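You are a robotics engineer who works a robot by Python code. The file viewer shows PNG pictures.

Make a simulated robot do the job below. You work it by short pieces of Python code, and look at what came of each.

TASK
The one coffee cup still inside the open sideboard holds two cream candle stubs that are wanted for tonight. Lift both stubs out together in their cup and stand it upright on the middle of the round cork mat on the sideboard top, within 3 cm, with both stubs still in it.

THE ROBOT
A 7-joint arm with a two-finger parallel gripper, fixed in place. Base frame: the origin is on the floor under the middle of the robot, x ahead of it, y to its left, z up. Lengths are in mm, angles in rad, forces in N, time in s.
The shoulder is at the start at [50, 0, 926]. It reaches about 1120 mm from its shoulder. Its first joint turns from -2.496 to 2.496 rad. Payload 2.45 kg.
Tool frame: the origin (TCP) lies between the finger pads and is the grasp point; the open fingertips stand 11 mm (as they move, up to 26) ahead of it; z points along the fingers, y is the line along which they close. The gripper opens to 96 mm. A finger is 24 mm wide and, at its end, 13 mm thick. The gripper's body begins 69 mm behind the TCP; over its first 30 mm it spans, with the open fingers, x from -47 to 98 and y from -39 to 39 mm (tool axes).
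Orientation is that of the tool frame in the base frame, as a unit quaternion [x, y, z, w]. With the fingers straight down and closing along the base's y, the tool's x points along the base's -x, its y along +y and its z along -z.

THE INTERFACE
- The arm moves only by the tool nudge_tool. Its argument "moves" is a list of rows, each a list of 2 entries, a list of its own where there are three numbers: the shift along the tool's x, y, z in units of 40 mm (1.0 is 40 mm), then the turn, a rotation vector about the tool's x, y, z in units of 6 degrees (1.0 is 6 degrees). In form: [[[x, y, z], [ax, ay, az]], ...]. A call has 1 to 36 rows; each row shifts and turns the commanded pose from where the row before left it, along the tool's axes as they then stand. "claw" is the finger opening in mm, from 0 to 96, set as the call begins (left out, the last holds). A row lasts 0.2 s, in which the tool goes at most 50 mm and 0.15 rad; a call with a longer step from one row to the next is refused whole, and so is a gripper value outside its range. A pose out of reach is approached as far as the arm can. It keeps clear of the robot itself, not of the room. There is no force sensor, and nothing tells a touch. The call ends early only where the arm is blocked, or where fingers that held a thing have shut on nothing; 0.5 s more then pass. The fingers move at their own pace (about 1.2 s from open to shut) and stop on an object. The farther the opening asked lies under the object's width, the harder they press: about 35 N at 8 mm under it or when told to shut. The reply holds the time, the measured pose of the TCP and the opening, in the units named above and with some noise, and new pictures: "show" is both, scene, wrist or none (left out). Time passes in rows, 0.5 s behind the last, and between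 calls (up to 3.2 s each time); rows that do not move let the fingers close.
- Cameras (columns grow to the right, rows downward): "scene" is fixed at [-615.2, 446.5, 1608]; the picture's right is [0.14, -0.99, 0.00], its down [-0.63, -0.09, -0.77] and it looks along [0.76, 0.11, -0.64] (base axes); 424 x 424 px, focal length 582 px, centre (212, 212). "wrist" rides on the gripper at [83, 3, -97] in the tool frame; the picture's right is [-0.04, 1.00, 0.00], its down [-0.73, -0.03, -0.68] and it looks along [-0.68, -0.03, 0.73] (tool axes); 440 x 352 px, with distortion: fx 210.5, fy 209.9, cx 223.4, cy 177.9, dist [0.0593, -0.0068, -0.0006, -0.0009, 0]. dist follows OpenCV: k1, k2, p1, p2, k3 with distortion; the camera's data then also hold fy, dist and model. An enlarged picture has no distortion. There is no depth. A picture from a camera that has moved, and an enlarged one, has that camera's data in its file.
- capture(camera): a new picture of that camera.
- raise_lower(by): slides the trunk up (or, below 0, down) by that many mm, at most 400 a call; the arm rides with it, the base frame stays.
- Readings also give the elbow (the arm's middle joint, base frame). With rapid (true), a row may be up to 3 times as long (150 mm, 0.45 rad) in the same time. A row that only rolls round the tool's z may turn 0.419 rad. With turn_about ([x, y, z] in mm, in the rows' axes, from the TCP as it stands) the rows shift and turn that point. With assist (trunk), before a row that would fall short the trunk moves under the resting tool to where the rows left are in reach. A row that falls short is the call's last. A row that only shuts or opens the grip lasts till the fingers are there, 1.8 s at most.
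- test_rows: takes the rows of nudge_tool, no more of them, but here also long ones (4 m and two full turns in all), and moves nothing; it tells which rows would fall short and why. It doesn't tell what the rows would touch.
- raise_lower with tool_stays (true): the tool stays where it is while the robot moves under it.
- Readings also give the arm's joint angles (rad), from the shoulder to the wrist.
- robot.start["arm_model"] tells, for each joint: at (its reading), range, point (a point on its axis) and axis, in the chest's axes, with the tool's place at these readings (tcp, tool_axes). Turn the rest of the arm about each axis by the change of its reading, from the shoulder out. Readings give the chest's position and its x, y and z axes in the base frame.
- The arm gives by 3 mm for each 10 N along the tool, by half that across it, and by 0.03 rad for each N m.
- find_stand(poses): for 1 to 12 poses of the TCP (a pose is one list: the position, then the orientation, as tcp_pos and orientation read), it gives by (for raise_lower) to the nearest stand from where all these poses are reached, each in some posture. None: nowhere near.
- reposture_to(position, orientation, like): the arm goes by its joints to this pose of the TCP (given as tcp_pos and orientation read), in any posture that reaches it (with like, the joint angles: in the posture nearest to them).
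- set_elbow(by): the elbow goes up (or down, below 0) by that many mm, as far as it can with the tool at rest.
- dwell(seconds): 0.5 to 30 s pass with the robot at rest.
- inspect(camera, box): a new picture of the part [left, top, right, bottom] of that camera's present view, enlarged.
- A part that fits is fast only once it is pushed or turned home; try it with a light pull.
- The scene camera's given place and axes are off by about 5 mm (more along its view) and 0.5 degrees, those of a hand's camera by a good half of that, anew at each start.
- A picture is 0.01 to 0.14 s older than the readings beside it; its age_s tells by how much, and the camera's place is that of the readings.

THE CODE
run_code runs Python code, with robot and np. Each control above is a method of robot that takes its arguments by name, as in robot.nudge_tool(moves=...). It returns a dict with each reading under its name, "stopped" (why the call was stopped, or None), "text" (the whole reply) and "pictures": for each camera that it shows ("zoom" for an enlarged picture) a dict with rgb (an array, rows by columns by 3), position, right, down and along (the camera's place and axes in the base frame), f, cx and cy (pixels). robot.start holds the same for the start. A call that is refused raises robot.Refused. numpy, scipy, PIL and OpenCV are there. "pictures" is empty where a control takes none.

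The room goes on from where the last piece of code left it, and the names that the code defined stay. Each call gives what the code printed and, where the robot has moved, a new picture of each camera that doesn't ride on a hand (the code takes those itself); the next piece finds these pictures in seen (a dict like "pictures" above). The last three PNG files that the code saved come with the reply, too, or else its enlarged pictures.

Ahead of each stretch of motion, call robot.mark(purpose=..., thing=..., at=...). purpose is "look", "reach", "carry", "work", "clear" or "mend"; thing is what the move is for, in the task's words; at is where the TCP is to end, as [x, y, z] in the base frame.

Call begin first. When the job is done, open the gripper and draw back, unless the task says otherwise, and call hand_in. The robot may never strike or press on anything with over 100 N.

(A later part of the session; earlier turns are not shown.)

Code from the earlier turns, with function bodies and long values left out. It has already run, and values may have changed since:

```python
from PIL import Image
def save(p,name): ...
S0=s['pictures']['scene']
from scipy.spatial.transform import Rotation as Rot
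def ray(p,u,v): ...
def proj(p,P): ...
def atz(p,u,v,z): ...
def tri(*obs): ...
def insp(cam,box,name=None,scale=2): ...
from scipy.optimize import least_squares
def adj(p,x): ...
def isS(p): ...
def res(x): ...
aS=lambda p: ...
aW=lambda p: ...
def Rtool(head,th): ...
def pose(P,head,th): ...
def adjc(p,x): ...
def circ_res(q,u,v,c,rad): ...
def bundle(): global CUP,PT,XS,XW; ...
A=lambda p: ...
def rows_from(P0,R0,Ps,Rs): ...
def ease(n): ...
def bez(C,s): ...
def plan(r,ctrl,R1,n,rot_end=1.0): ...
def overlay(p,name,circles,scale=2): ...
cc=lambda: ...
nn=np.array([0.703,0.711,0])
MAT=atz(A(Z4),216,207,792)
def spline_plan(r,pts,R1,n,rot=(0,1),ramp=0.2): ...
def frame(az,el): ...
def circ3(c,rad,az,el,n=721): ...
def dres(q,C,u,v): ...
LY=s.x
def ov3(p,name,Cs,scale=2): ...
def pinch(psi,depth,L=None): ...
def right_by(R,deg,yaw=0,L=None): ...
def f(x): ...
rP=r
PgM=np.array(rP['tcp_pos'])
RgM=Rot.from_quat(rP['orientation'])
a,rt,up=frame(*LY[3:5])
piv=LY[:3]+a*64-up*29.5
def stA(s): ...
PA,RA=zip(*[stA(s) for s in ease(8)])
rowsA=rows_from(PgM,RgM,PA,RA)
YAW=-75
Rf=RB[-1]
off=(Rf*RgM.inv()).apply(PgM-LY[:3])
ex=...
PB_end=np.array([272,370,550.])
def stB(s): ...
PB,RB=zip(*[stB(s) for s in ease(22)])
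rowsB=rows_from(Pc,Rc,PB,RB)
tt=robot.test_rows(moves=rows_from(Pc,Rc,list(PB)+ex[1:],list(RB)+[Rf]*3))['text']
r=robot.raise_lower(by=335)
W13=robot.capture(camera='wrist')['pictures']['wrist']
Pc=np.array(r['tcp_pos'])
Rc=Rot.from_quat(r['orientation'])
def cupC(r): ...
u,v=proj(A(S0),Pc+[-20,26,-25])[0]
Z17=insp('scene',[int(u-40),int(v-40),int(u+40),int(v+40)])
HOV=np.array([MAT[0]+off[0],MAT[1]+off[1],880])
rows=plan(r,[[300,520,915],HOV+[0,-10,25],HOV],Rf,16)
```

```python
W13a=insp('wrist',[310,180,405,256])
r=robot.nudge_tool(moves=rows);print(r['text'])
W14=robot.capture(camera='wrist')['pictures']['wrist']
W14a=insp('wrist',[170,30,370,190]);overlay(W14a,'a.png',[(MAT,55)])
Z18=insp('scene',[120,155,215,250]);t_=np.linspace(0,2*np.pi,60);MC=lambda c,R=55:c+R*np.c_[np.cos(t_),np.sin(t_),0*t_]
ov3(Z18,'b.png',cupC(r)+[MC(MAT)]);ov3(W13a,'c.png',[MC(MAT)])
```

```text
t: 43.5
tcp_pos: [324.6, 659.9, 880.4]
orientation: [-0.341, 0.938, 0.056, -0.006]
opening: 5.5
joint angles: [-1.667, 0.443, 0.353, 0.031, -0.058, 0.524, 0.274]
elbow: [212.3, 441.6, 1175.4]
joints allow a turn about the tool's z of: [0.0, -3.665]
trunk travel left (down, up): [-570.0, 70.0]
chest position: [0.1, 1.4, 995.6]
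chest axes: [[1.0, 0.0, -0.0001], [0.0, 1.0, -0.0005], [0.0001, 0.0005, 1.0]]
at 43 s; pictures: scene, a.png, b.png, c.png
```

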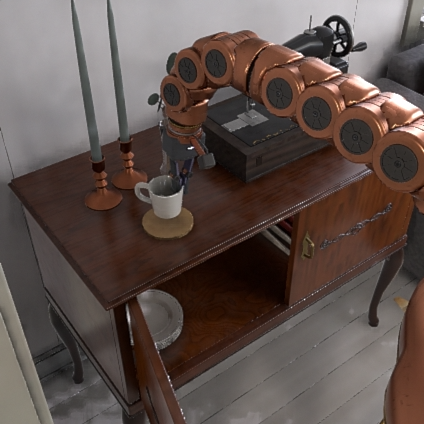

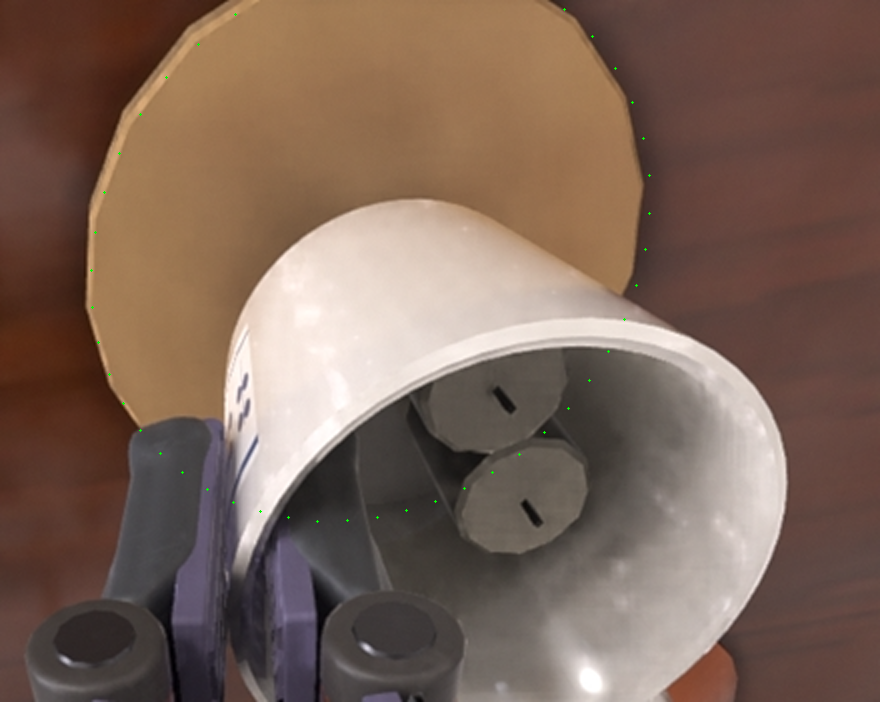

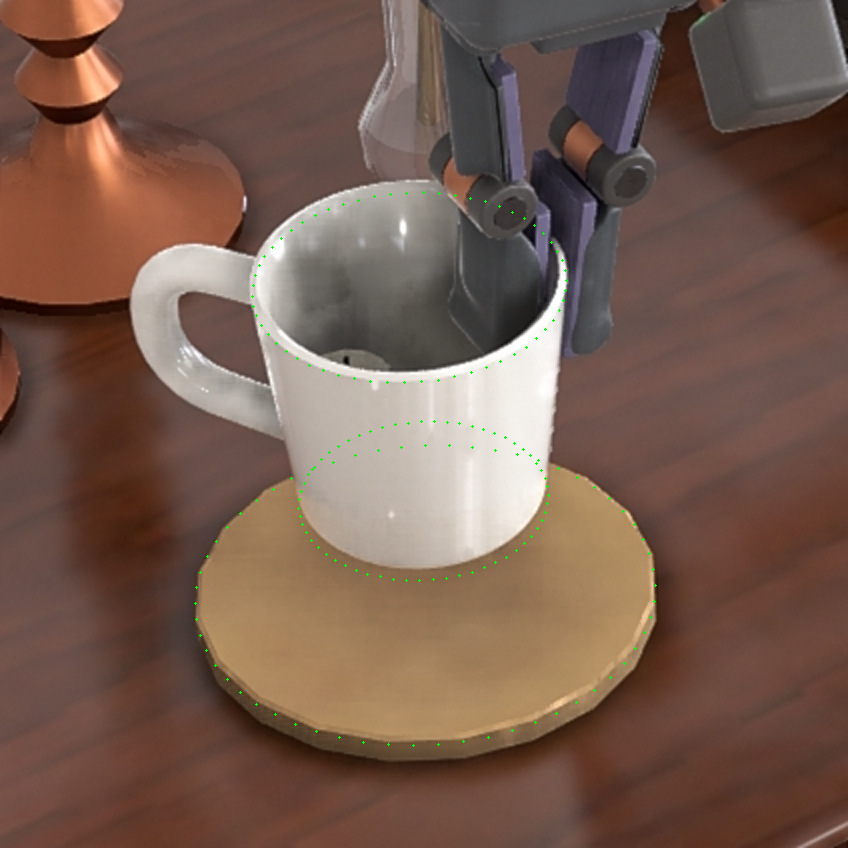

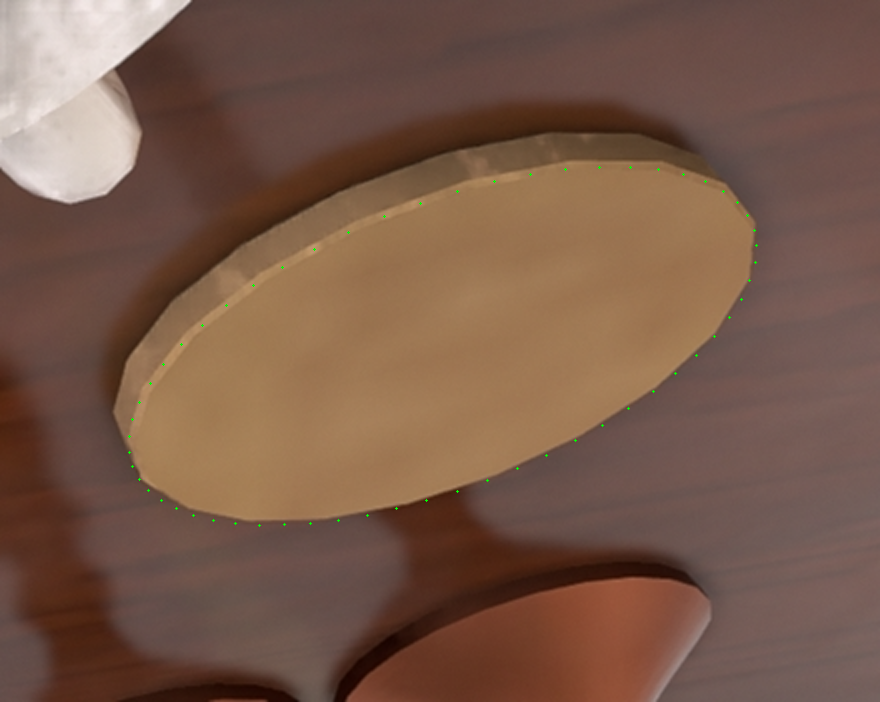

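```python
wr_=np.array([(228,580),(262,505),(330,432),(420,368),(510,330),(590,318),(680,337),(745,381),(780,440),(786,500),(765,580),(720,645),(680,683)])/2
wb_=np.array([(250,295),(290,245),(350,211),(415,198),(465,208)])/2
sr_=np.array([(250,285),(275,232),(335,193),(410,180),(567,280),(545,330),(490,366),(400,382),(320,368),(270,333)])/2
sb_=np.array([(310,525),(360,559),(420,569),(480,558),(530,525)])/2
wm_=np.array([(86,300),(89,205),(122,112),(188,27),(108,388),(574,15),(627,95),(644,185),(632,275)])/2
sm_=np.array([(196,600),(215,535),(255,498),(600,480),(640,525),(656,590),(620,675),(560,718),(440,742),(300,726),(225,675)])/2
def hc(c,R,tx=0,ty=0):
    t=np.linspace(0,2*np.pi,721);return c+Rot.from_rotvec([tx,ty,0]).apply(R*np.c_[np.cos(t),np.sin(t),0*t])
def f(x):
    ax=Rot.from_rotvec([x[3],x[4],0]).apply([0,0,1])
    C=hc(x[:3],x[11],x[3],x[4]);B=hc(x[:3]-ax*x[5],x[6],x[3],x[4]);Mm=hc(x[7:10],x[10])
    return [dres(A(W14a),C,*p) for p in wr_]+[dres(A(W14a),B,*p) for p in wb_]+[dres(A(Z18),C,*p) for p in sr_]+[dres(A(Z18),B,*p) for p in sb_]+[dres(A(W14a),Mm,*p) for p in wm_]+[dres(A(Z18),Mm,*p) for p in sm_]
s=least_squares(f,[304,687,883,0,0,63,29,304,687,792,55,35.8],x_scale=[1,1,1,.01,.01,1,1,1,1,1,1,1]);print(s.cost,s.x)
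```

```text
93.79845114270226 [305.485 685.673 883.819   0.006  -0.053  59.875  31.352 304.827 686.162 791.801  55.778  36.366]
at 43 s; pictures: none, as the robot has not moved
```

```python
PL=np.array(r['tcp_pos'])+[-1.5,0,-26.5]
robot.mark(purpose='carry',thing='coffee cup with both candle stubs',at=PL.tolist())
r=robot.nudge_tool(moves=plan(r,[PL],Rot.from_rotvec([0,0.02,0])*Rot.from_quat(r['orientation']),7));print(r['text'],PL)
W15a=insp('wrist',[170,30,370,190],'a.png')
Z19=insp('scene',[120,155,215,250],'b.png')
```

```text
t: 45.1
tcp_pos: [323.4, 661.0, 856.1]
orientation: [-0.341, 0.938, 0.061, -0.016]
opening: 5.5
joint angles: [-1.649, 0.45, 0.347, 0.044, -0.024, 0.508, 0.267]
elbow: [217.7, 443.9, 1162.3]
joints allow a turn about the tool's z of: [0.0, -3.665]
trunk travel left (down, up): [-570.0, 70.0]
chest position: [0.1, 1.2, 995.7]
chest axes: [[1.0, -0.0001, 0.0], [0.0001, 1.0, -0.0003], [0.0, 0.0003, 1.0]] [323.1 659.9 853.9]
at 45 s; pictures: scene, a.png, b.png
```

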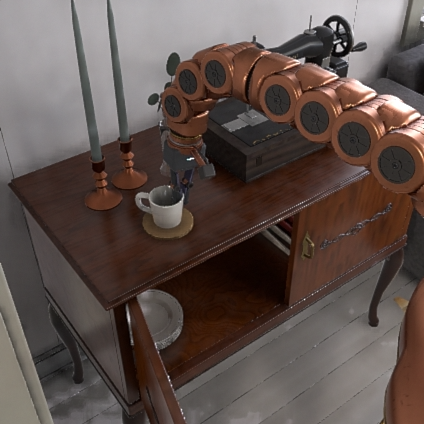

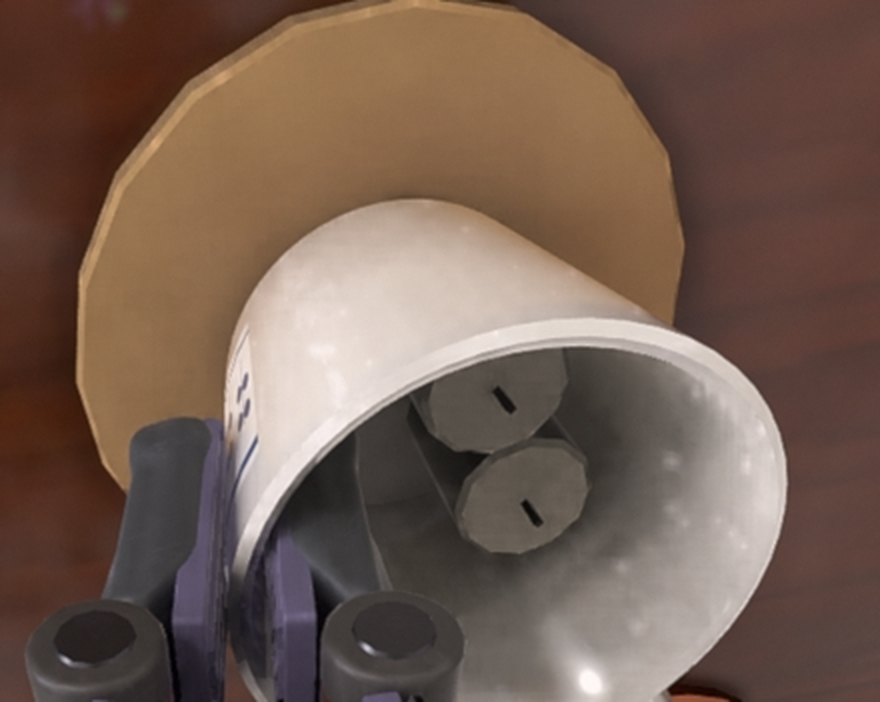

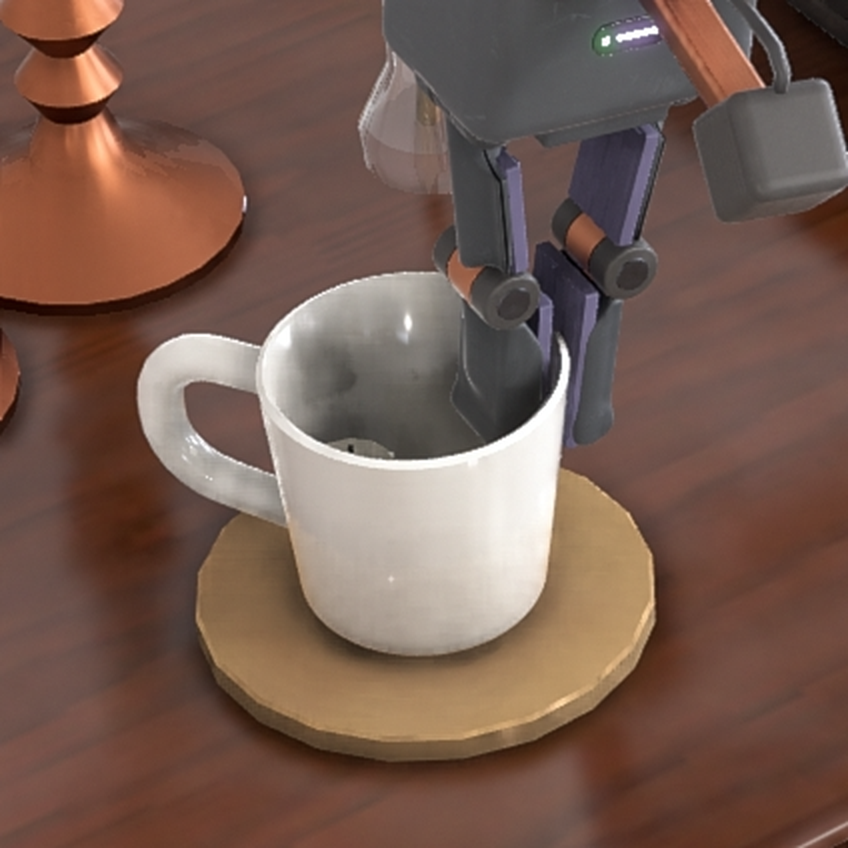

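```python
Pc=np.array(r['tcp_pos']);Rc=Rot.from_quat(r['orientation'])
END=np.array([275,500,985.])
up_rows=[[[0,0,0],[0,0,0]]]*2+[[[0,0,-d/40],[0,0,0]] for d in (5,10,15,18,16)]
P1=Pc-Rc.apply([0,0,64])
back=plan({'tcp_pos':P1,'orientation':r['orientation']},[P1+[0,-15,45],END],Rc,9)
tt=robot.test_rows(moves=up_rows+back)['text'];print(tt)
if tt.startswith('every'):
    robot.mark(purpose='clear',thing='coffee cup',at=END.tolist())
    r=robot.nudge_tool(moves=up_rows,claw=24);print(r['text'])
    if not r['stopped'] and r['opening']>20:
        r=robot.nudge_tool(moves=back,claw=96);print(r['text'])
    Z20=insp('scene',[120,155,215,250]);ov3(Z20,'a.png',[MC(MAT),MC(MAT+[0,0,67],35.8)])
    W16=robot.capture(camera='wrist')['pictures']['wrist'];ov3(W16,'b.png',[MC(MAT),MC(MAT+[0,0,67],35.8)])
    S1=robot.capture(camera='scene')['pictures']['scene']
    Image.fromarray(np.hstack([S0['rgb'],S1['rgb']])).resize((1696,848),Image.LANCZOS).save('c.png')
```

```text
every row is in reach
t: 47.5
tcp_pos: [328.8, 652.7, 916.9]
orientation: [-0.341, 0.938, 0.061, -0.016]
opening: 23.9
joint angles: [-1.649, 0.429, 0.346, 0.021, -0.065, 0.555, 0.271]
elbow: [215.6, 432.9, 1194.2]
joints allow a turn about the tool's z of: [0.175, -3.665]
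trunk travel left (down, up): [-570.0, 70.0]
chest position: [0.1, 1.3, 995.5]
chest axes: [[1.0, 0.0, 0.0], [0.0, 1.0, -0.0004], [0.0, 0.0004, 1.0]]
t: 49.6
tcp_pos: [274.0, 499.9, 984.0]
orientation: [-0.337, 0.94, 0.06, -0.012]
opening: 96.0
joint angles: [-1.627, 0.143, 0.464, 0.316, -0.759, 0.415, 0.667]
elbow: [252.1, 262.3, 1325.5]
joints allow a turn about the tool's z of: [2.443, -3.665]
trunk travel left (down, up): [-570.0, 70.0]
chest position: [-0.0, 0.6, 994.4]
chest axes: [[1.0, 0.0003, 0.0], [-0.0003, 1.0, -0.0003], [0.0, 0.0003, 1.0]]
at 50 s; pictures: scene, a.png, b.png, c.png
```

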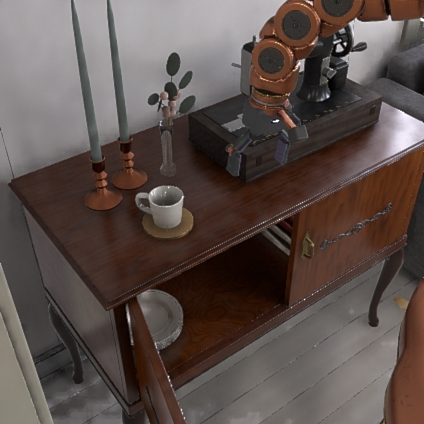

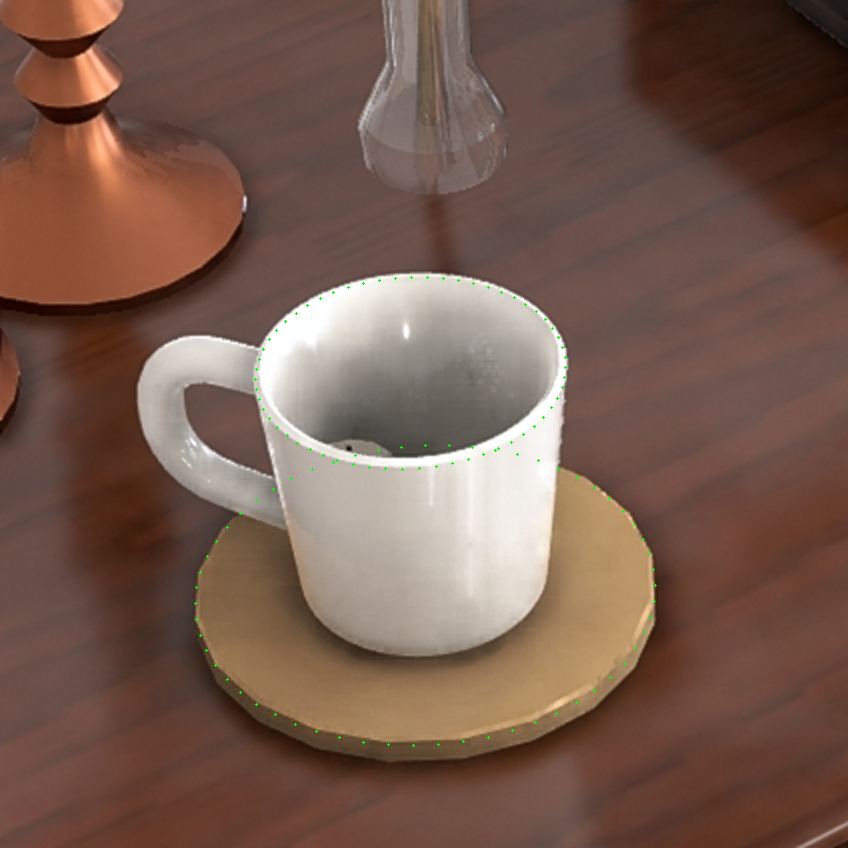

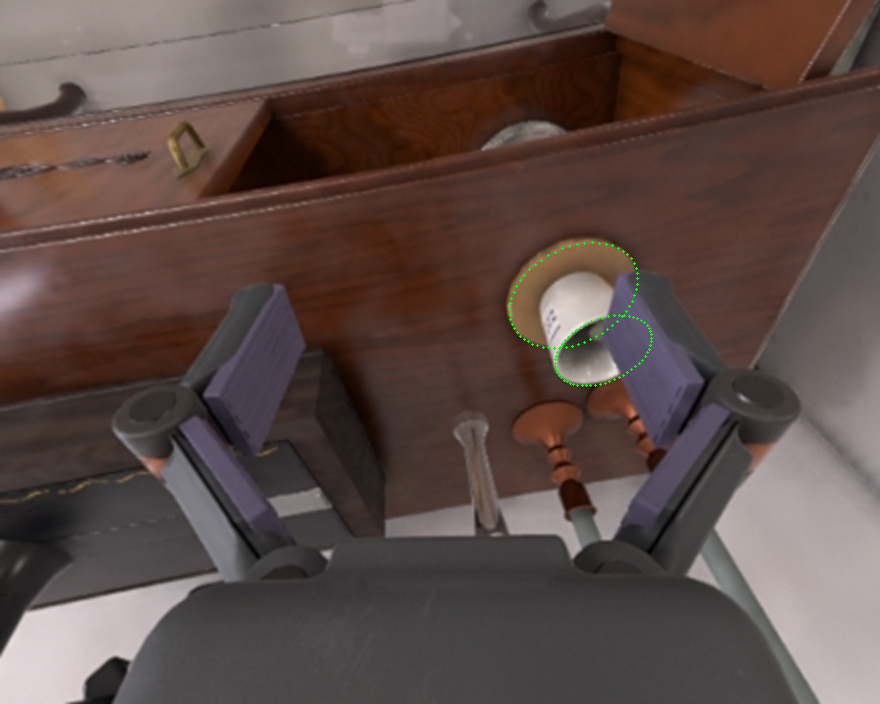

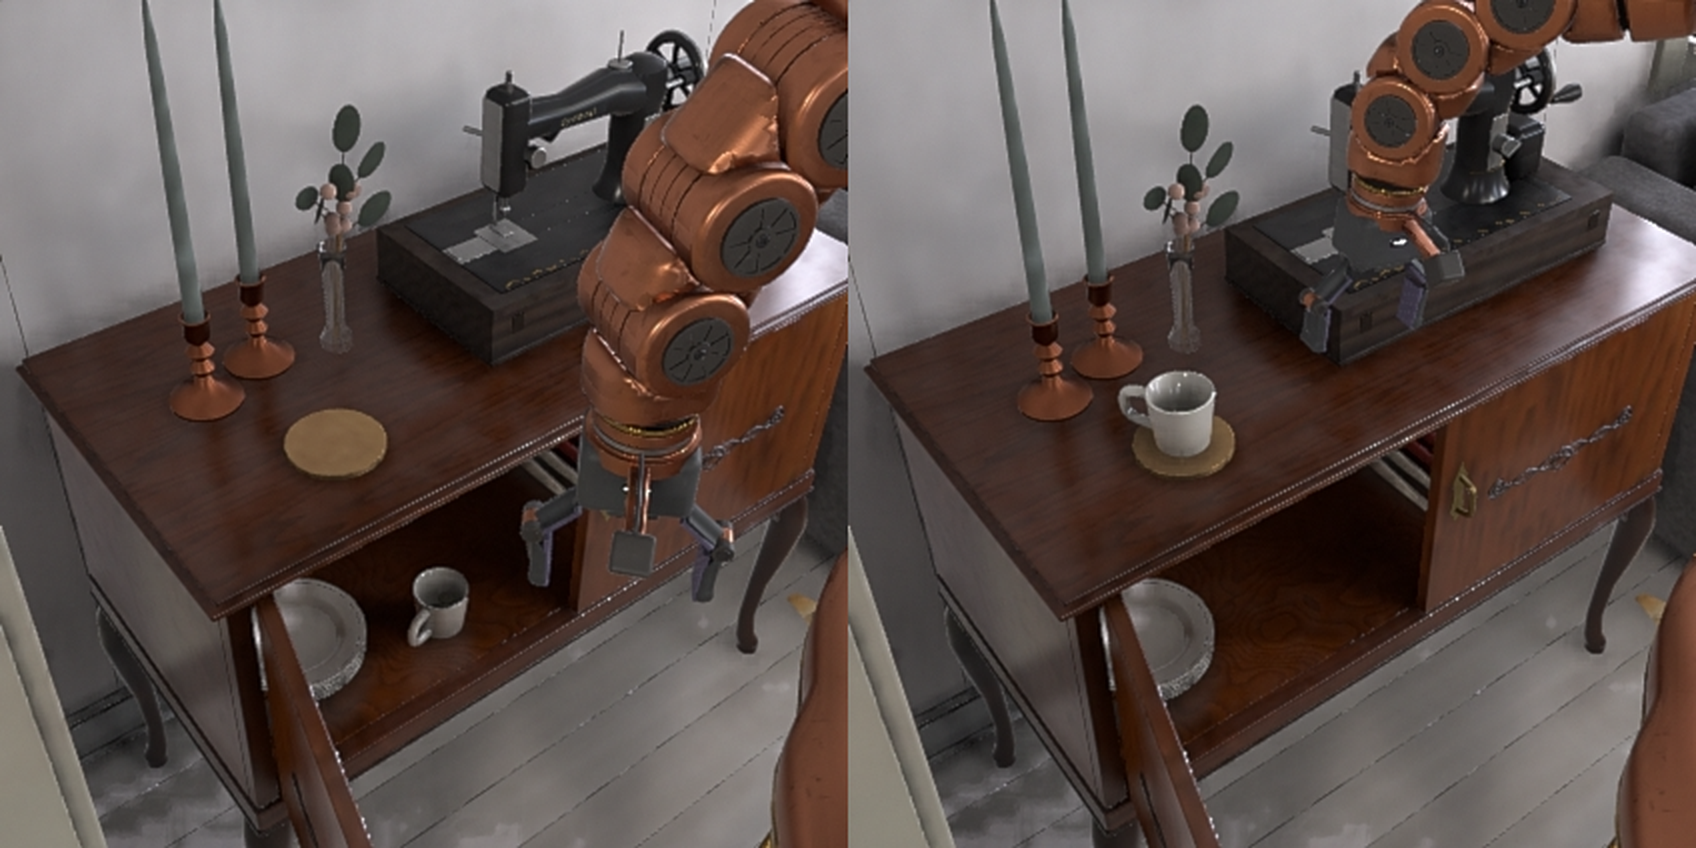

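Request:
hand_in()

```text
Handed in.
```

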